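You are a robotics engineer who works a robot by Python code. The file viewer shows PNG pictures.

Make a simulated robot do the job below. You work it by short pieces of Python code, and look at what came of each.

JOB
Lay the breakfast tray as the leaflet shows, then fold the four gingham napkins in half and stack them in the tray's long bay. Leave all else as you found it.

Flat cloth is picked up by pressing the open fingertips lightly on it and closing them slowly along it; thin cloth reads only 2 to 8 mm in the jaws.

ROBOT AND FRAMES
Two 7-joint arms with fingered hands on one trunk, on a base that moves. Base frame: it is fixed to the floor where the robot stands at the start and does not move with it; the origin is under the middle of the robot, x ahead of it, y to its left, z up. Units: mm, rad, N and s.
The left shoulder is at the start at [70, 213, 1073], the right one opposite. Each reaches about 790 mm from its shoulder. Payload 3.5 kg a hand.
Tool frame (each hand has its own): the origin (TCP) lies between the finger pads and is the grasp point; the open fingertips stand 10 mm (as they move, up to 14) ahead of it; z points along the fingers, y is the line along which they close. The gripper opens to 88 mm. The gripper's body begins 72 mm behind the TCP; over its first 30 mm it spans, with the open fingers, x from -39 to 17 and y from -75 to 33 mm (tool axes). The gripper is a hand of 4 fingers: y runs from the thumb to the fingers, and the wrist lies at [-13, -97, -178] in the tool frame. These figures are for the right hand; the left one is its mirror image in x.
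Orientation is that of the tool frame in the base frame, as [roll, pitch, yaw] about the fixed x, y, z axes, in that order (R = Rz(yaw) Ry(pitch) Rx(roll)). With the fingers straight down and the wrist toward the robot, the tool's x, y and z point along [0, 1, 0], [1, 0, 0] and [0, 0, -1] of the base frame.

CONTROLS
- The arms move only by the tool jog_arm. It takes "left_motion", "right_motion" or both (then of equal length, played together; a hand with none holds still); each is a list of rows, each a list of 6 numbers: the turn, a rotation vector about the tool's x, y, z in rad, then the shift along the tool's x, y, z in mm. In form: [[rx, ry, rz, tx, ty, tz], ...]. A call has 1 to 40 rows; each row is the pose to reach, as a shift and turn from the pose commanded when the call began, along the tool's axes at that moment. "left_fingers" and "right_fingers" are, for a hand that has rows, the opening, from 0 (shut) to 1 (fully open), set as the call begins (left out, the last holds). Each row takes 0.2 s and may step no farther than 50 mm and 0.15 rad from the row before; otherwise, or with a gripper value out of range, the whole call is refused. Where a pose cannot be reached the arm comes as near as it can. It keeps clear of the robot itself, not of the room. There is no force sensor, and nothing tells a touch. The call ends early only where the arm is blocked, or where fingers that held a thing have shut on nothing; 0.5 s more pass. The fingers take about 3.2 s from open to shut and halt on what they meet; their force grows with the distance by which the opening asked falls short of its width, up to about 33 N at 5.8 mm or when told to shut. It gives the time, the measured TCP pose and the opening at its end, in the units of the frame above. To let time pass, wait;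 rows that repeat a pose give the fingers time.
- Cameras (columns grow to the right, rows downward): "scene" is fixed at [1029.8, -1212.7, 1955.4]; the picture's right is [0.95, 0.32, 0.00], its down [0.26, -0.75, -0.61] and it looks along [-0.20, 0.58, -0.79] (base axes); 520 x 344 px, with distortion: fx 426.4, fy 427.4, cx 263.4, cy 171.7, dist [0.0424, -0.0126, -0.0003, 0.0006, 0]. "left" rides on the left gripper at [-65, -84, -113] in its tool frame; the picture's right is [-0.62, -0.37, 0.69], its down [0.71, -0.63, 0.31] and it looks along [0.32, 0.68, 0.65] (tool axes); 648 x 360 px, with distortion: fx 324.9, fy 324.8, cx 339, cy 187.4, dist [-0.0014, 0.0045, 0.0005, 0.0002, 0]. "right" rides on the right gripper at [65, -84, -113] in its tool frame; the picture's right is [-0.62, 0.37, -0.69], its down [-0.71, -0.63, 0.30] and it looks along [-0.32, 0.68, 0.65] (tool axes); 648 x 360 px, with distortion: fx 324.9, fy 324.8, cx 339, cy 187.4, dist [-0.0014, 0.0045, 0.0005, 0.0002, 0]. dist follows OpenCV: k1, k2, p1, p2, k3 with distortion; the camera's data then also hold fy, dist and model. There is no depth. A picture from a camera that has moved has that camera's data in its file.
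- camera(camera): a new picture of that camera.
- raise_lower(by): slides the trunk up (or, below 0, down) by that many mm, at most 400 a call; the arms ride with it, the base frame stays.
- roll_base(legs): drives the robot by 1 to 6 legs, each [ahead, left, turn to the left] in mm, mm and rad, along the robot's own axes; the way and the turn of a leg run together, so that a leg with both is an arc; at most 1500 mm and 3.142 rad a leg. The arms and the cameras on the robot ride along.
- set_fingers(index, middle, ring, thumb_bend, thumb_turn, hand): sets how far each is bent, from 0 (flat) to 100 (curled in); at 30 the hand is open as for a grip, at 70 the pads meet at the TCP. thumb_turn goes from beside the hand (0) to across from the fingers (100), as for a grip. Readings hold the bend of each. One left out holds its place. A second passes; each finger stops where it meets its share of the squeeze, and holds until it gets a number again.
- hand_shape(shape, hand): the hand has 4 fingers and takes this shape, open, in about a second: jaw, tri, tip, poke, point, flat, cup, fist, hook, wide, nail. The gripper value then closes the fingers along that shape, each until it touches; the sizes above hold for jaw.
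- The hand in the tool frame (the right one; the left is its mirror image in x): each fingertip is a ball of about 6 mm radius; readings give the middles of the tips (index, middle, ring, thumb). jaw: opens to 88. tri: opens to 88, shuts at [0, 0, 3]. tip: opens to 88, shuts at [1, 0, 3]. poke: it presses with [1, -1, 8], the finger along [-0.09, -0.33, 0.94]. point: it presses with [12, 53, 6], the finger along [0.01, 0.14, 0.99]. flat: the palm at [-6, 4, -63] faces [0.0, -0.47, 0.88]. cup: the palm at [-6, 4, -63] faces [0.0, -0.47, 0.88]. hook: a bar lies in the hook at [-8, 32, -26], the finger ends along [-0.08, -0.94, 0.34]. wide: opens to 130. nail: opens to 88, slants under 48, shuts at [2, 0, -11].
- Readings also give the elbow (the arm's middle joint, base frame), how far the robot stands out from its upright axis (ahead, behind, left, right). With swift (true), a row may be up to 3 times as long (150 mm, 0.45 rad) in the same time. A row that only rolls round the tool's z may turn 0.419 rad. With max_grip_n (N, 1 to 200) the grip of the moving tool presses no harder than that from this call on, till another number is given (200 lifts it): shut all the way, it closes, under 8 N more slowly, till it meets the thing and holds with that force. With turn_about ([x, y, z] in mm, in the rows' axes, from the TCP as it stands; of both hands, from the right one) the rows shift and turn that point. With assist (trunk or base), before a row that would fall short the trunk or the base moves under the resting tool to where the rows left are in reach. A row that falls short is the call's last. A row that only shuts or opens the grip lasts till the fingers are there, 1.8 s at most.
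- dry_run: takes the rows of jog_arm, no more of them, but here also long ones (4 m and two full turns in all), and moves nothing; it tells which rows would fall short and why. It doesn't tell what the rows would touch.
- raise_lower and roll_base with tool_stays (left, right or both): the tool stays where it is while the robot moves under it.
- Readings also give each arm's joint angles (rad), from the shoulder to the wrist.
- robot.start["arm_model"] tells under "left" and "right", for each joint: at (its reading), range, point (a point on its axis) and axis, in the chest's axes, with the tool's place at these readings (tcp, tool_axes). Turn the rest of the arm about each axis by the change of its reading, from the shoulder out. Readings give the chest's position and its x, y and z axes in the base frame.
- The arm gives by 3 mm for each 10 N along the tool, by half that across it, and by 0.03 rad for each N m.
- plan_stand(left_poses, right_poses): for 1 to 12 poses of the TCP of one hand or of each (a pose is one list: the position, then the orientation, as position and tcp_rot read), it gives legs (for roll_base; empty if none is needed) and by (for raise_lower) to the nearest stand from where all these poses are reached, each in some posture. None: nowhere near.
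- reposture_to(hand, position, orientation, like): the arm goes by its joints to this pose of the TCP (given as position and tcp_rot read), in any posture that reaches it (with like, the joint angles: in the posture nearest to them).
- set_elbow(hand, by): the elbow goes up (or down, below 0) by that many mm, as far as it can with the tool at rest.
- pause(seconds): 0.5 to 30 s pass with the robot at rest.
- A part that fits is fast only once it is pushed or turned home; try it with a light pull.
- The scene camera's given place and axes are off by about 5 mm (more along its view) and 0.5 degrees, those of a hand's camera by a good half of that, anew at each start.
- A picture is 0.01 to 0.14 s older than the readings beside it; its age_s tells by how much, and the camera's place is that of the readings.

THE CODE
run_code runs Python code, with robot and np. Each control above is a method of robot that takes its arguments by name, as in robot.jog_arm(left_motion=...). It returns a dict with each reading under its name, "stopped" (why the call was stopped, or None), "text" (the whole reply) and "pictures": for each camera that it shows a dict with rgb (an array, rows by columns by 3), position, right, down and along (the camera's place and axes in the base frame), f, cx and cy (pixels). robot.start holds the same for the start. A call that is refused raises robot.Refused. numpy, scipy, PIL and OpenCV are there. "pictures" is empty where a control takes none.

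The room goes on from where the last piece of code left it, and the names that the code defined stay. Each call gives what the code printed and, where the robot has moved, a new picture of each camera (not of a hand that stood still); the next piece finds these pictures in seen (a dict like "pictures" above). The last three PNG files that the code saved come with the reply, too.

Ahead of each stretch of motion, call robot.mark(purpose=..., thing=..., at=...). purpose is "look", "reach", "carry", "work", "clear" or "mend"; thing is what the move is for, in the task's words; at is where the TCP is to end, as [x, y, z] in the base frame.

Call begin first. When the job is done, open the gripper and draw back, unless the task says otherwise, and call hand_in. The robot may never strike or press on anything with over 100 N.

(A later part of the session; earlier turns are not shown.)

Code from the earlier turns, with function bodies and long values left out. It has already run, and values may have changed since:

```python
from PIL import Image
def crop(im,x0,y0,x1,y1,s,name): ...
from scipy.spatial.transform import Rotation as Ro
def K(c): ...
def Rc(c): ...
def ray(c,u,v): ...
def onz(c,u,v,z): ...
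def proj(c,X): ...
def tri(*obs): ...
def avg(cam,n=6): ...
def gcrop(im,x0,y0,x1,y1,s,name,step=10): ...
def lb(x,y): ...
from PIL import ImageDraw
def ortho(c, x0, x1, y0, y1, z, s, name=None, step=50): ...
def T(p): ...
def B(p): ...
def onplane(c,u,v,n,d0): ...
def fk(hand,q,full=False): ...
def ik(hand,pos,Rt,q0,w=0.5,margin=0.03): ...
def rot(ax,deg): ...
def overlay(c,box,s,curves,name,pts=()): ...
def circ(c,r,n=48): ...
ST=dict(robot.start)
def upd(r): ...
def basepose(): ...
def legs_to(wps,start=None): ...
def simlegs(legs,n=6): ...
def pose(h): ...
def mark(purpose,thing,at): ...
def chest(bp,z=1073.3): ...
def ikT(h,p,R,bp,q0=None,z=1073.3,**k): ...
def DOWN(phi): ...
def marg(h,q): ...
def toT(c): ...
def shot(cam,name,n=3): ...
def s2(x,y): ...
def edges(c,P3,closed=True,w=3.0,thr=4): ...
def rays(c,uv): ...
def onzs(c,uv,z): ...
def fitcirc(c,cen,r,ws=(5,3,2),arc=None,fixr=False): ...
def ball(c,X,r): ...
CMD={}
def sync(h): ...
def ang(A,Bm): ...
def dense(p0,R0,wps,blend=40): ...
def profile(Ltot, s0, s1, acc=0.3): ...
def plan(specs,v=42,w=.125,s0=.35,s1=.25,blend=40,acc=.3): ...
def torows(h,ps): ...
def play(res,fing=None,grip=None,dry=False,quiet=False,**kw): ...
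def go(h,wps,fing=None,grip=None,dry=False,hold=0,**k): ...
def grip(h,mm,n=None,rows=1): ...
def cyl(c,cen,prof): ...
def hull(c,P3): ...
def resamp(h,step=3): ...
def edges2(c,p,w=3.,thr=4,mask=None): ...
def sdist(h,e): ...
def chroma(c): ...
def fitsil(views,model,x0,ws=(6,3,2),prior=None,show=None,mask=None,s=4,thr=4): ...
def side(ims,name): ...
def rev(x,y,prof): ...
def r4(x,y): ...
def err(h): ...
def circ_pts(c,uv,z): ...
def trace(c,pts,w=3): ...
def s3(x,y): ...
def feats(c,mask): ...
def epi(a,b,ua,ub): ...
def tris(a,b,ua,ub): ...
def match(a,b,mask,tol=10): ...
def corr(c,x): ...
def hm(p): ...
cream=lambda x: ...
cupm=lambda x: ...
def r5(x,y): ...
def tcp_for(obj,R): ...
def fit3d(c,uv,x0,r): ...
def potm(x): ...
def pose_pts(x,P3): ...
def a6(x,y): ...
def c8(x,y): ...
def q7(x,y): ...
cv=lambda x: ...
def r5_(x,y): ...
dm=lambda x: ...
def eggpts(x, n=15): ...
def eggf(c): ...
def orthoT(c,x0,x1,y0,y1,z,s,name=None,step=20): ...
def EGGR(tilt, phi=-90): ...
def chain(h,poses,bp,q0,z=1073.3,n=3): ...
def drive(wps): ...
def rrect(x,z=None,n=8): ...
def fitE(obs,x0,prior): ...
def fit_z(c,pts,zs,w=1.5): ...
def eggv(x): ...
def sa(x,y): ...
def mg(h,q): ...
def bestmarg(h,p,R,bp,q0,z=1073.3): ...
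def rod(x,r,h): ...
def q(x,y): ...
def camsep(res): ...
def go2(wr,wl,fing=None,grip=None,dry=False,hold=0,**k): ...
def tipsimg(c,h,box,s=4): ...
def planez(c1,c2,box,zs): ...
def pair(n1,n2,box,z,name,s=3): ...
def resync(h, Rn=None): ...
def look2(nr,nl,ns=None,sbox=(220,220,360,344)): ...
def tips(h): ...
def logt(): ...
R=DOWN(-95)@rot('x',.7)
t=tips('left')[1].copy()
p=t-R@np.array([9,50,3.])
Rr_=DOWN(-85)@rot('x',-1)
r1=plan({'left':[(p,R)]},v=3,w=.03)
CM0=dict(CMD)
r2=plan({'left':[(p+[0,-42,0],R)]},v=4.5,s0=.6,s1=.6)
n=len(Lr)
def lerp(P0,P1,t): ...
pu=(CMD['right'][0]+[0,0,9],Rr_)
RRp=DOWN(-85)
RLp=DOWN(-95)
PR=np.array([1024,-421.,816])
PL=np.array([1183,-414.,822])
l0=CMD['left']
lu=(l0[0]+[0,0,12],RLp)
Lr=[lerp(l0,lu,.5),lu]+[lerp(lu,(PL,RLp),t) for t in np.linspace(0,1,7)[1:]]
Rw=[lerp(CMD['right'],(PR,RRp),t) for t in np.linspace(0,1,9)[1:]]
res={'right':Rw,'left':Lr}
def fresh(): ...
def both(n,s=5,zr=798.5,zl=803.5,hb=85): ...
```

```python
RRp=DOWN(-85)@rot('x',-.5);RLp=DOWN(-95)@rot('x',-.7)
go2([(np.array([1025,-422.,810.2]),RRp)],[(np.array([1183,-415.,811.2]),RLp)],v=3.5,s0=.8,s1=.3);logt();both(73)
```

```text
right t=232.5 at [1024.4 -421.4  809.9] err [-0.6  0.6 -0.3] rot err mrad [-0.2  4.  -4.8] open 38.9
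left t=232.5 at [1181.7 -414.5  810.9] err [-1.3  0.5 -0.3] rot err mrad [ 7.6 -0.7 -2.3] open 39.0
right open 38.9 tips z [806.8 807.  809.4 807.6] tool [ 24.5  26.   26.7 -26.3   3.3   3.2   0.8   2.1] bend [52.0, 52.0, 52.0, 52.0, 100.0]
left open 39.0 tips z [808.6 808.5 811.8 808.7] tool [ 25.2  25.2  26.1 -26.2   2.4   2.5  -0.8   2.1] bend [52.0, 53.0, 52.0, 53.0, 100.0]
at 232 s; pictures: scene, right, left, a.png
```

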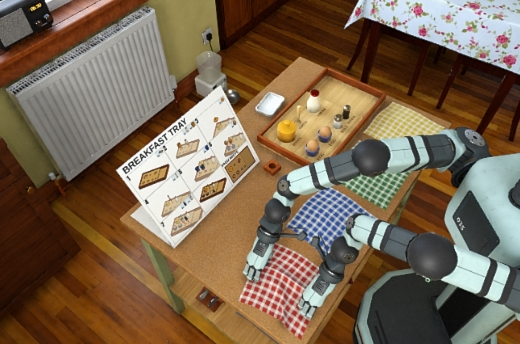

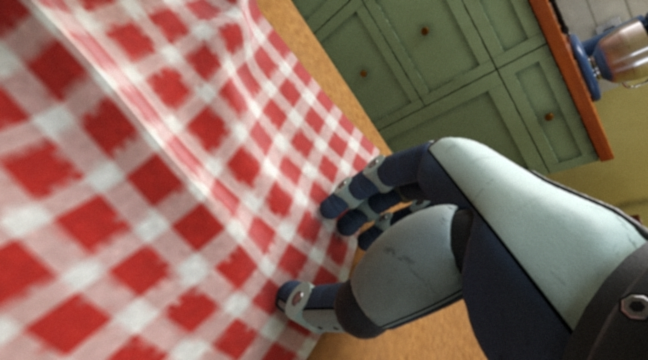

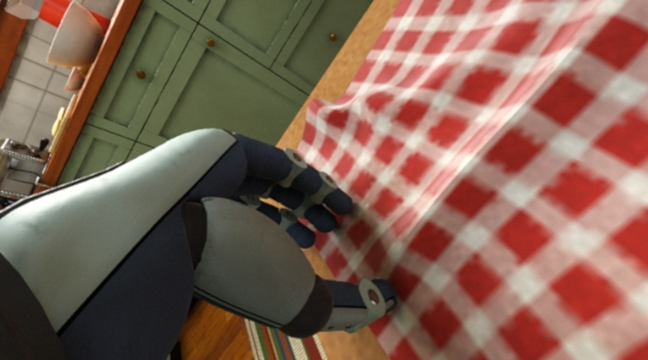

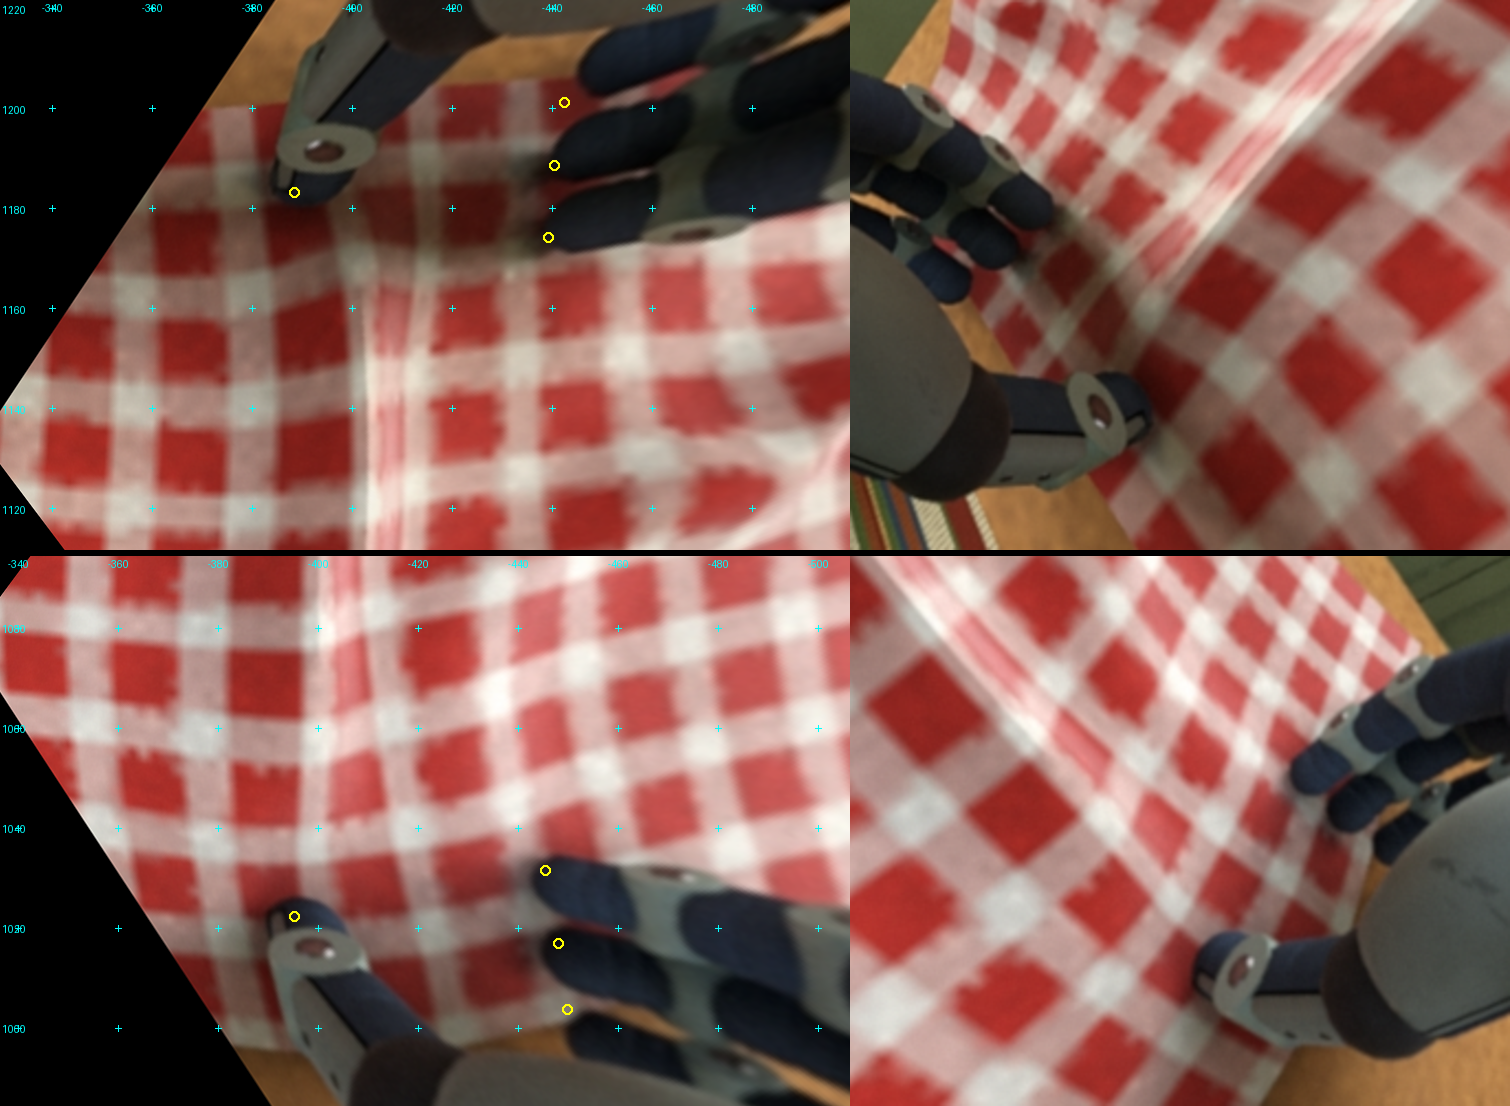

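```python
def sweep(o0,o1,dz=0,frac=.5,rows=None,g=6,hs=('right','left')):
    n=rows or max(2,int(round((o0-o1)/3)));res={}
    for h in hs:
        p,R=CMD[h];d=-R[:,1].copy();d[2]=0;d*= (o0-o1)*frac;d[2]=dz[h] if isinstance(dz,dict) else dz
        res[h]=[(p+d*(i+1)/n,R) for i in range(n)]
    return play(res,o1,g)
mark('reach','red napkin',CMD['left'][0]+[0,19,0])
sweep(39,30,-.3);logt();both(74)
```

```text
right t=233.5 at [1024.3 -417.5  808.8] err [-0.4 -0.  -1.1] rot err mrad [-0.2  4.  -4.8] open 27.5
left t=233.5 at [1182.7 -411.4  810.7] err [-0.7 -0.9 -0.2] rot err mrad [ 5.6 -0.5 -1.3] open 28.2
right open 27.5 tips z [806.8 807.5 808.  807.3] tool [ 17.7  19.7  15.5 -14.5   2.1   1.5   1.    1.4] bend [61.0, 58.0, 61.0, 60.0, 100.0]
left open 28.2 tips z [807.6 808.7 811.  809.8] tool [ 18.3  22.5  16.4 -13.6   3.2   2.1  -0.2   0.8] bend [60.0, 55.0, 60.0, 60.0, 100.0]
at 234 s; pictures: scene, right, left, a.png
```

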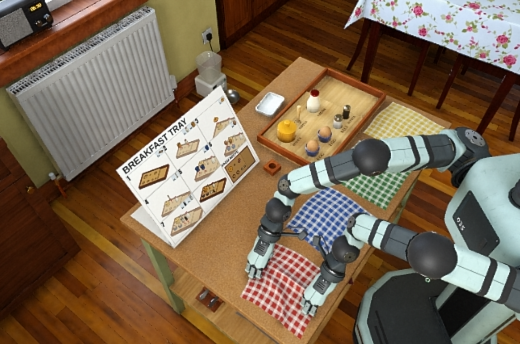

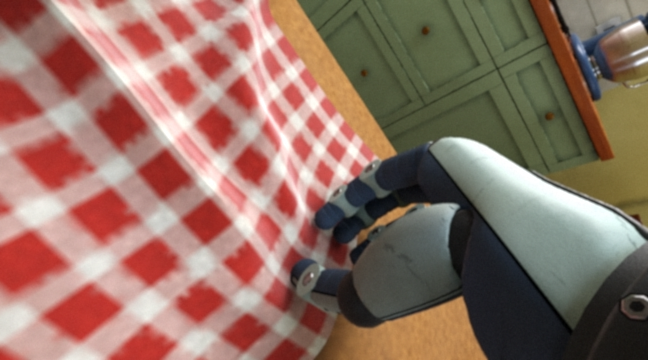

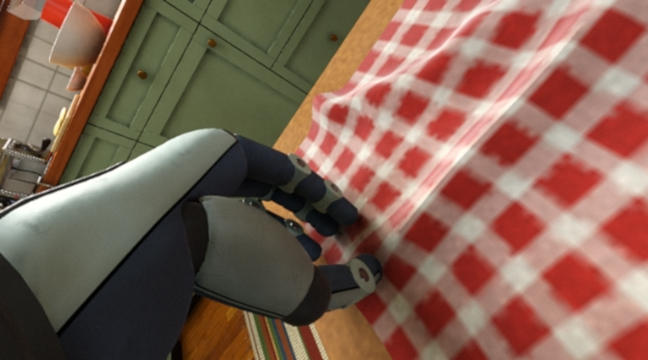

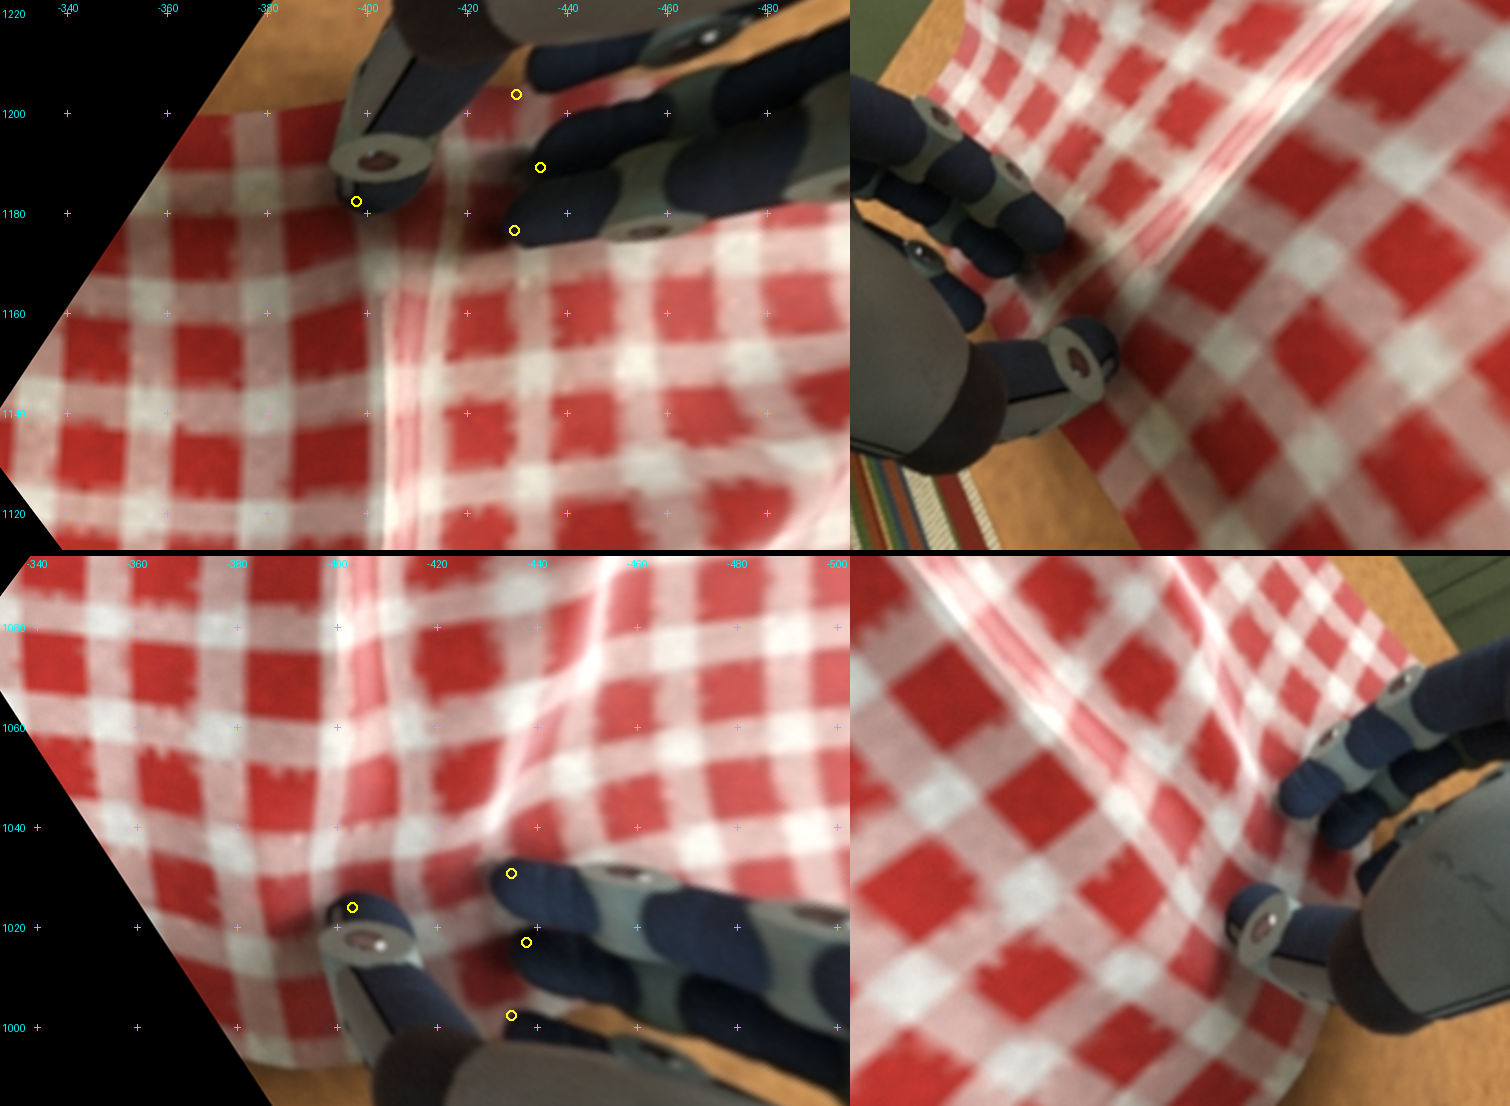

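```python
fresh();logt();print(err('right'),err('left'));both(75,s=6,hb=70)
```

```text
right open 27.5 tips z [806.8 807.5 808.  807.3] tool [ 17.7  19.7  15.5 -14.5   2.1   1.5   1.    1.4] bend [61.0, 58.0, 61.0, 60.0, 100.0]
left open 28.2 tips z [807.6 808.7 811.  809.8] tool [ 18.3  22.5  16.4 -13.6   3.2   2.1  -0.2   0.8] bend [60.0, 55.0, 60.0, 60.0, 100.0]
[-0.4 -0.  -1.1] [-0.7 -0.9 -0.2]
at 234 s; pictures: a.png
```

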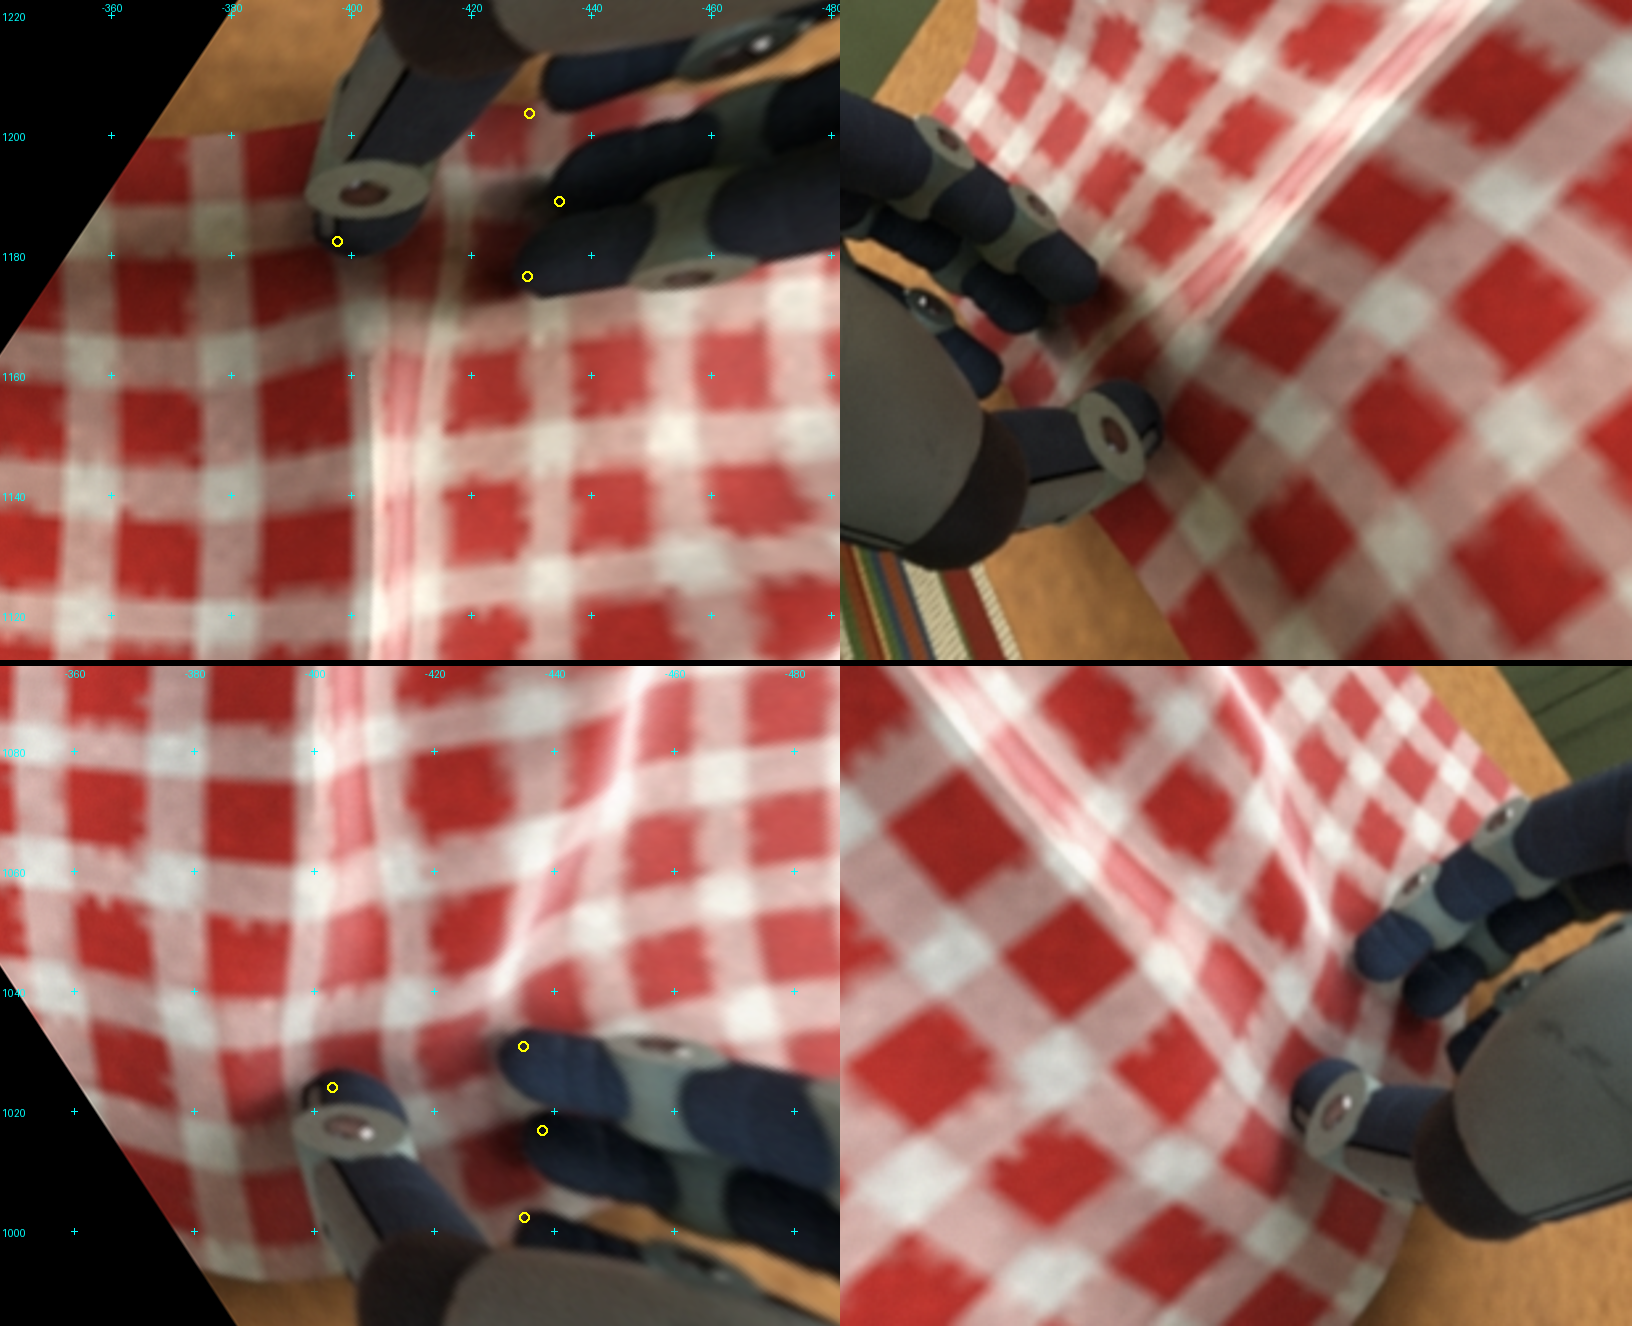

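```python
RRp=DOWN(-85)@rot('x',-1.2);RLp=DOWN(-95)@rot('x',-1.6)
PR=np.array([1023,-416.,808.6]);PL=np.array([1185,-413.,809.2])
mark('mend','red napkin',PL)
up={h:(CMD[h][0]+[0,0,9],CMD[h][1]) for h in CMD}
play({h:[up[h]] for h in up},None,15,quiet=True)
res={'right':[lerp(up['right'],(PR+[0,0,9],RRp),t) for t in(.5,1)]+[(PR+[0,0,d],RRp) for d in(6,3,1,0)],
     'left':[lerp(up['left'],(PL+[0,0,9],RLp),t) for t in(.5,1)]+[(PL+[0,0,d],RLp) for d in(6,3,1,0)]}
print(camsep(res));play(res,40,15);logt();both(76,s=6,hb=70)
```

```text
46.21018058690088
right t=236.0 at [1022.5 -416.   809.9] err [-0.5  0.   1.3] rot err mrad [-1.2  6.9 -3.8] open 39.5
left t=236.0 at [1183.6 -412.5  811.2] err [-1.4  0.5  2. ] rot err mrad [ 5.8  4.5 -2.3] open 40.3
right open 39.5 tips z [806.7 808.3 810.3 805.9] tool [ 25.9  26.2  26.3 -27.    3.7   2.2   0.3   3.4] bend [52.0, 52.0, 52.0, 53.0, 100.0]
left open 40.3 tips z [809.3 809.2 811.5 808.1] tool [ 25.8  26.5  25.5 -27.1   2.5   2.6   0.2   2.5] bend [51.0, 52.0, 52.0, 51.0, 100.0]
at 236 s; pictures: scene, right, left, a.png
```

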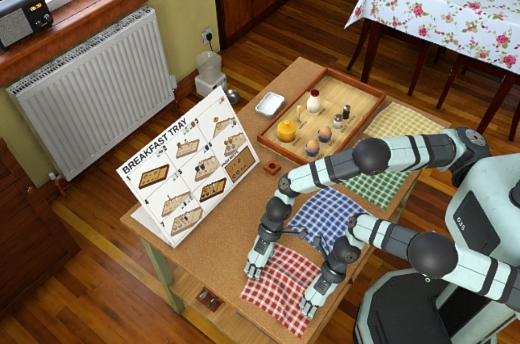

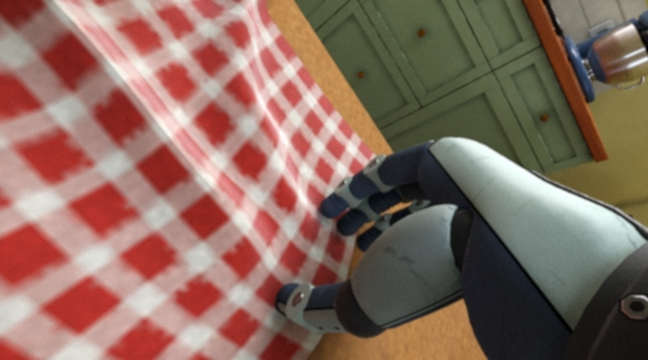

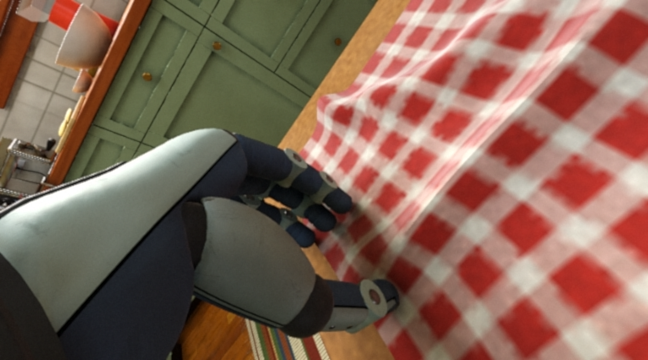

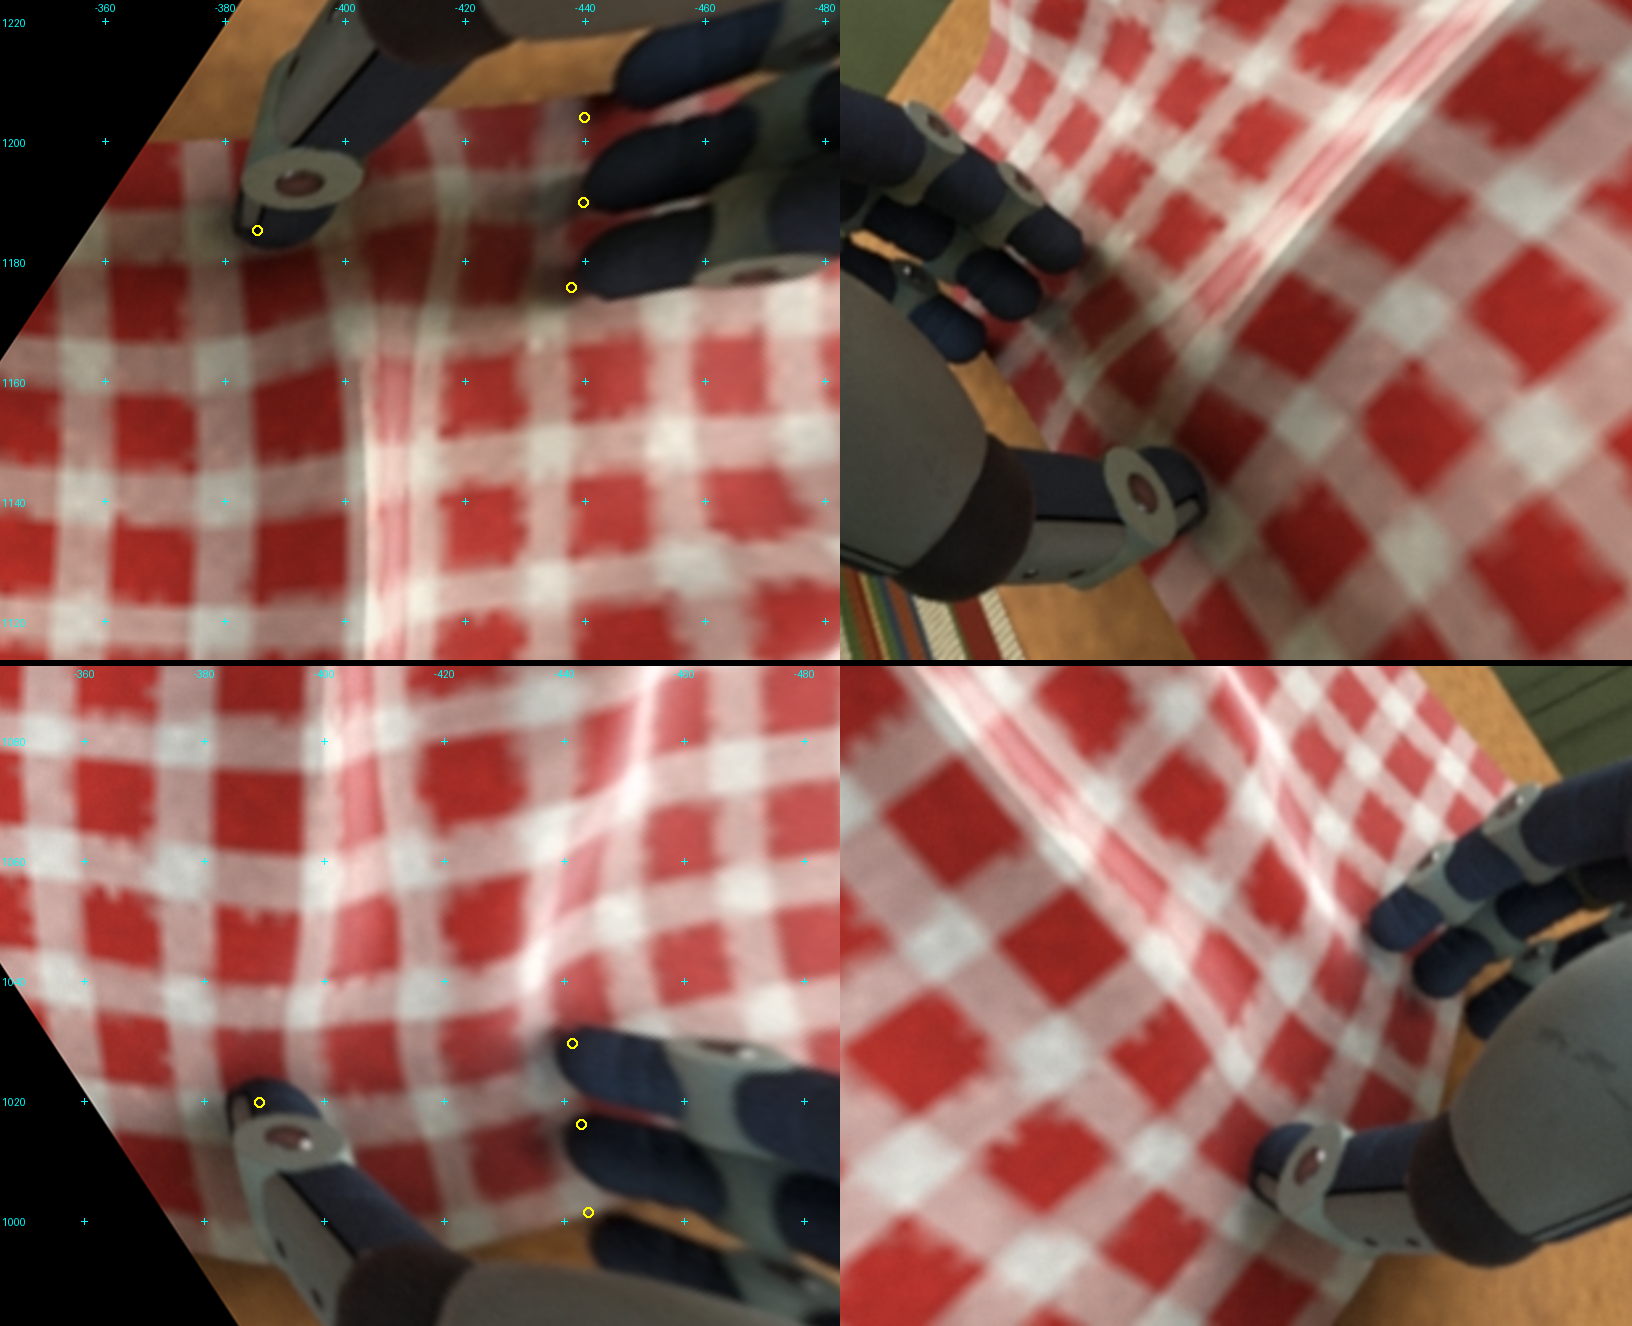

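```python
mark('reach','red napkin',CMD['left'][0])
r=upd(robot.set_fingers(index=61,middle=61,ring=61,hand='left'));print(r['text'][:300]);logt();print(err('left'),err('right'));both(77,s=6,hb=70)
```

```text
time: 236.9
left_position: [1004.5, -749.3, 811.5]
left_tcp_rot: [3.121, 0.007, -0.395]
left_opening: 27.5
left_shape: fingers
left_bend: [61.0, 60.0, 61.0, 53.0, 100.0]
left_fingertips: [[-5.3, 16.1, 4.3], [9.6, 15.9, 3.1], [22.3, 16.1, 0.5], [0.7, -26.0, 3.6]]
left_joint angles: [2.054, -0.276, 0.
right open 39.8 tips z [806.7 808.3 810.3 806. ] tool [ 25.9  26.2  26.3 -27.    3.7   2.2   0.3   3.4] bend [52.0, 52.0, 52.0, 52.0, 100.0]
left open 27.5 tips z [807.6 808.7 811.2 807.4] tool [ 16.1  15.9  16.1 -26.    4.3   3.1   0.5   3.6] bend [61.0, 60.0, 61.0, 53.0, 100.0]
[-1.7  0.4  2.3] [-0.6 -0.1  1.3]
at 237 s; pictures: scene, left, a.png
```

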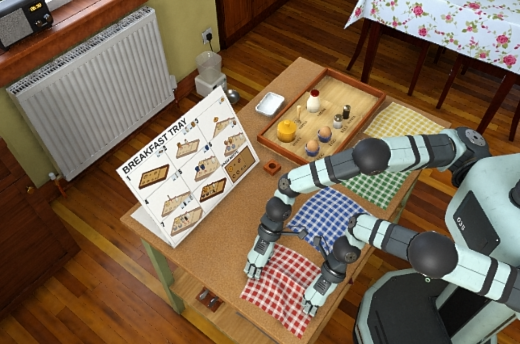

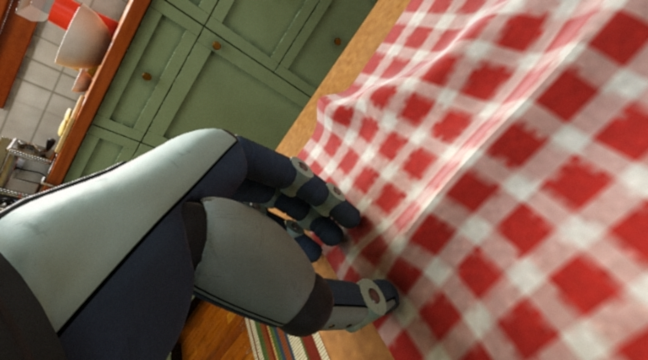

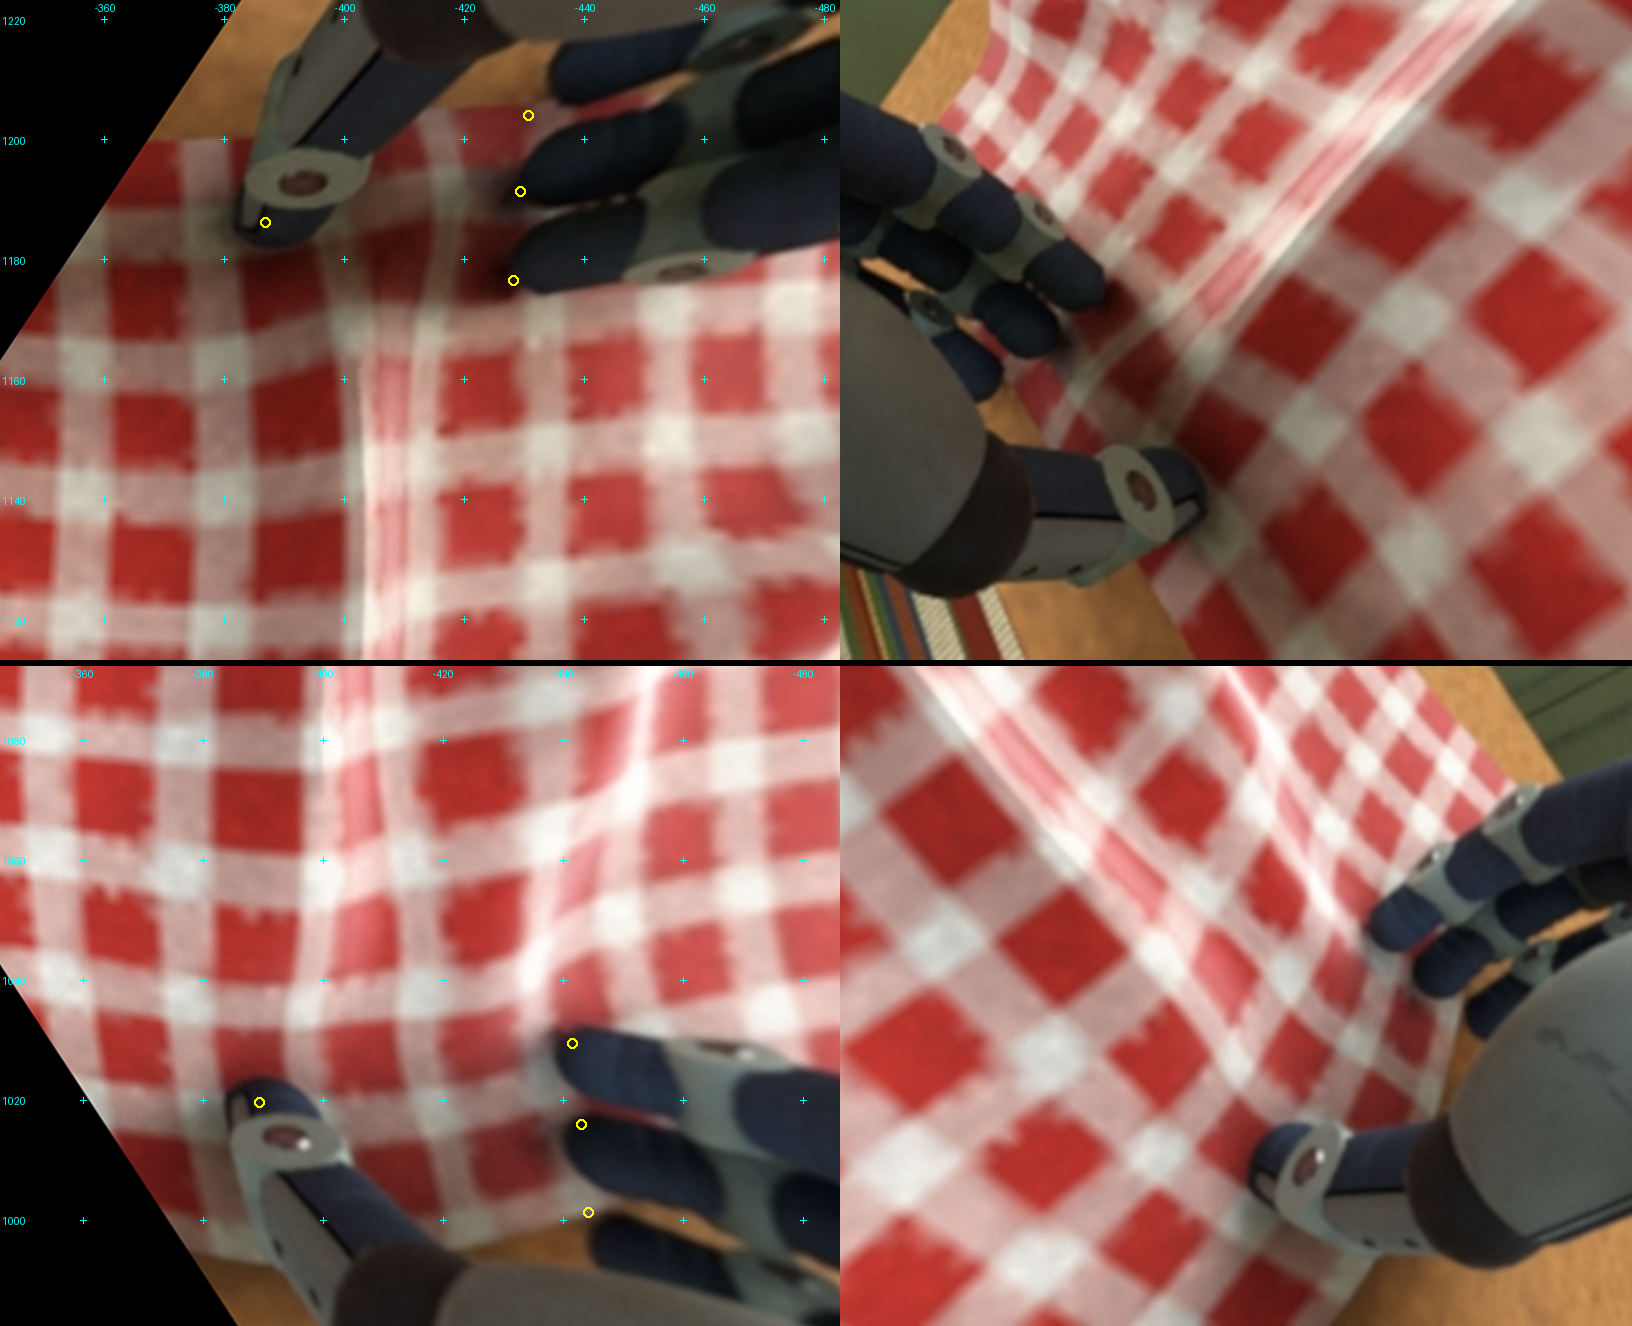

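```python
go('right',[(np.array([1023,-416.,808.4]),DOWN(-85)@rot('x',.6))],v=3,w=.03);logt()
r=upd(robot.set_fingers(index=61,middle=61,ring=61,hand='right'));logt();print(err('right'),Ro.from_matrix(pose('right')[1]@CMD['right'][1].T).as_rotvec()*1000);both(78,s=6,hb=70)
```

```text
right t=237.9 at [1022.3 -416.   809.7] err [-0.7 -0.   1.3] rot err mrad [-3.9 -0.3 -1.8] open 40.3
right open 40.3 tips z [805.8 807.3 809.2 806.9] tool [ 25.9  26.2  26.3 -27.3   3.7   2.2   0.3   3. ] bend [52.0, 52.0, 52.0, 52.0, 100.0]
left open 27.4 tips z [807.6 808.7 811.2 807.4] tool [ 16.1  15.9  16.1 -26.    4.3   3.1   0.5   3.6] bend [61.0, 60.0, 61.0, 53.0, 100.0]
right open 32.5 tips z [806.7 807.1 809.2 807.3] tool [ 21.5  16.9  16.8 -26.8   3.6   3.2   1.1   3. ] bend [56.0, 61.0, 60.0, 52.0, 100.0]
left open 27.5 tips z [807.6 808.7 811.2 808.4] tool [ 16.1  15.9  16.1 -26.5   4.3   3.1   0.5   2.6] bend [61.0, 60.0, 61.0, 53.0, 100.0]
[-0.  -1.7  1.9] [-9.   1.2 -1.8]
at 239 s; pictures: scene, right, a.png
```

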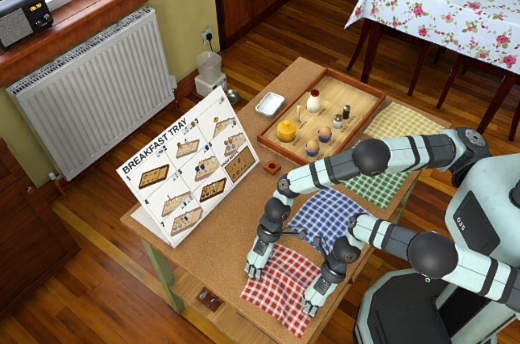

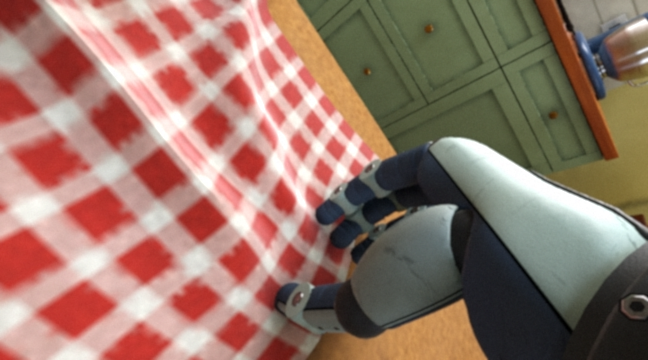

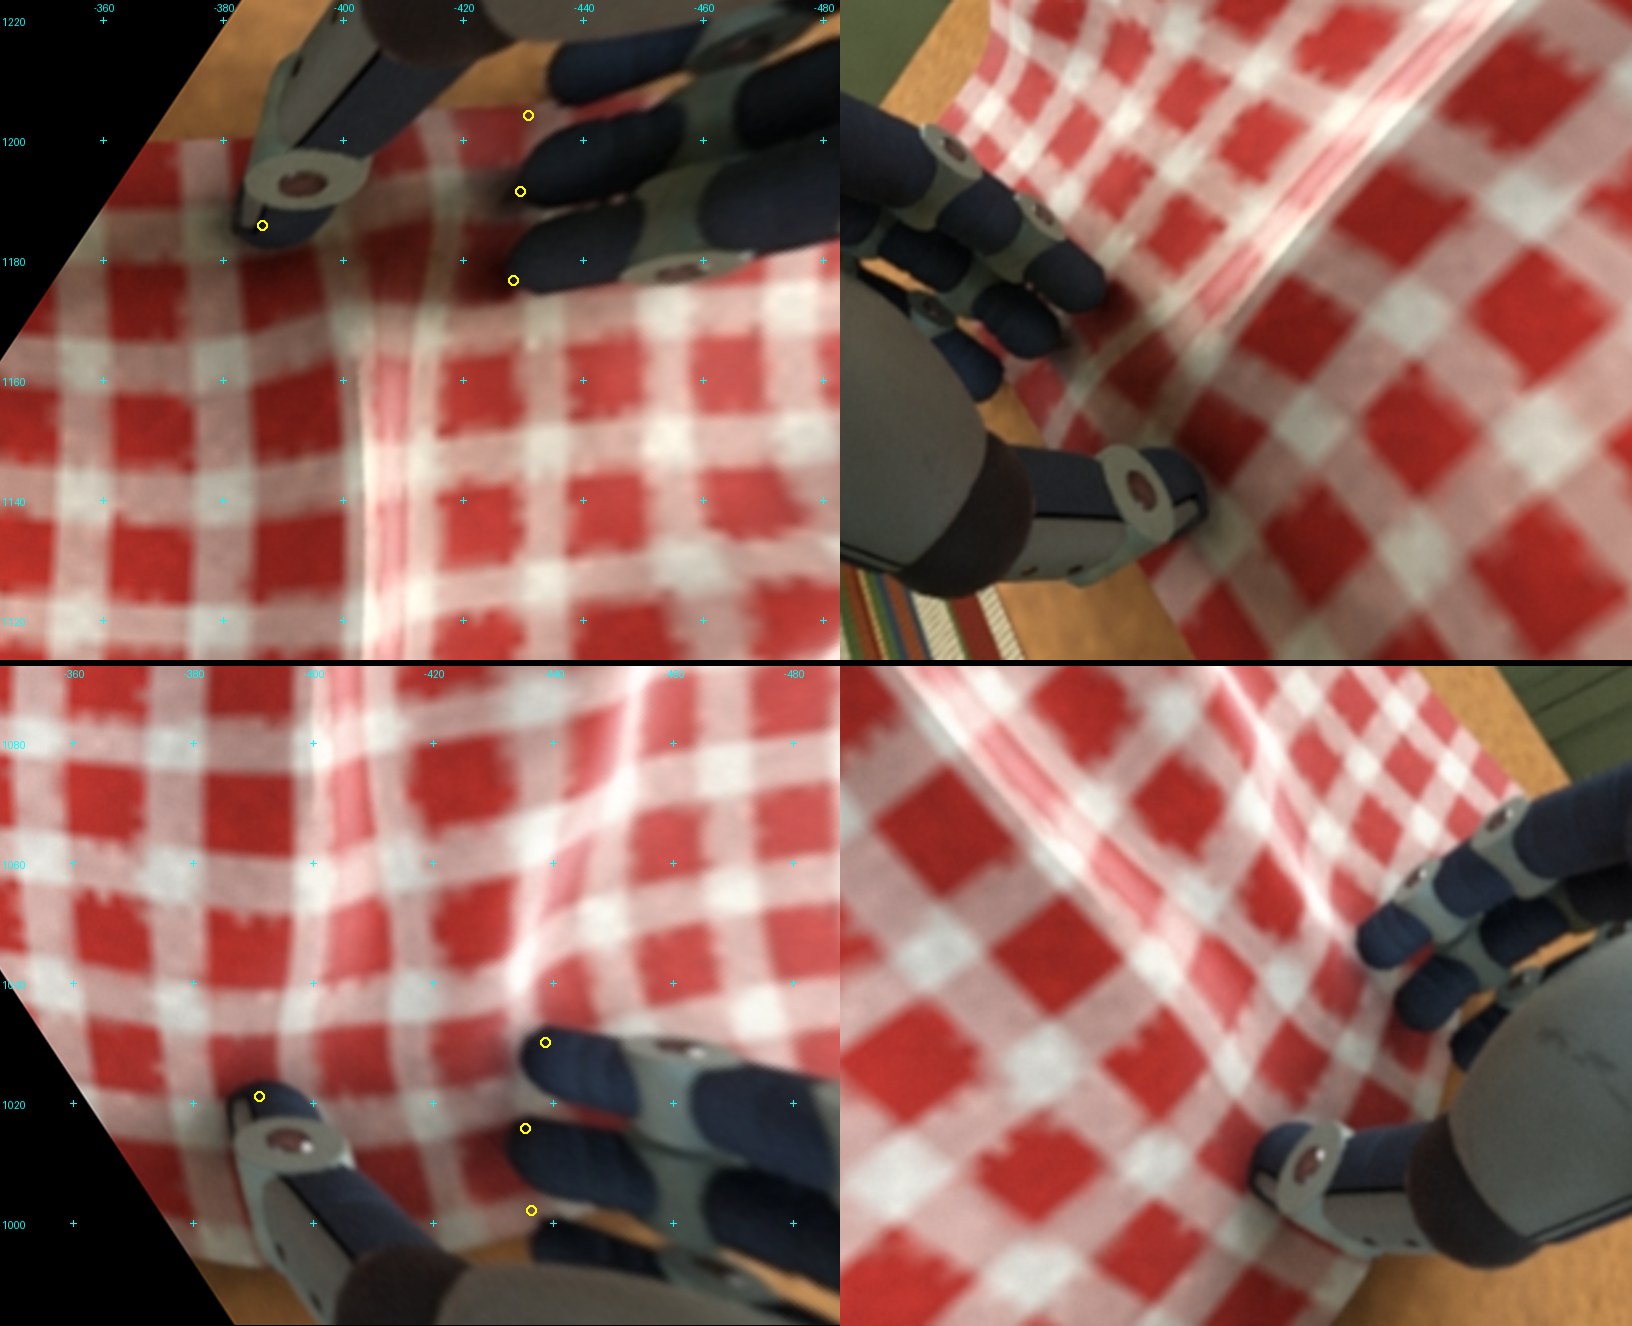

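```python
def st(h): print(h,'bend',ST[h+'_bend'],'z %.1f'%pose(h)[0][2],'err',err(h),'rot',Ro.from_matrix(pose(h)[1]@CMD[h][1].T).as_rotvec()*1000,'tipsz',tips(h)[:,2],'tips b',tips(h)[:,1])
for z,t in((809.0,0.1),(809.5,-.4),(810.0,-.9)):
    play({'right':[(np.array([1023,-416.,z]),DOWN(-85)@rot('x',t))]},quiet=True);st('right')
    if ST['right_bend'][0]>=60:break
both(79,s=6,hb=70)
```

```text
right bend [56.0, 61.0, 60.0, 52.0, 100.0] z 810.1 err [-0.3 -1.1  1.1] rot [-7.5  1.4 -2.8] tipsz [806.2 807.5 809.1 806.9] tips b [-436.6 -433.8 -435.7 -390.3]
right bend [57.0, 61.0, 60.0, 52.0, 100.0] z 810.0 err [-0.  -0.5  0.5] rot [-3.8  1.7 -3.8] tipsz [806.4 807.5 809.1 806.7] tips b [-435.3 -433.2 -435.1 -389.7]
right bend [59.0, 61.0, 60.0, 53.0, 100.0] z 809.8 err [-0.3  0.7 -0.2] rot [ 2.1  0.2 -1.8] tipsz [806.1 807.3 808.9 806.1] tips b [-431.8 -432.  -433.9 -388.7]
at 240 s; pictures: scene, right, a.png
```

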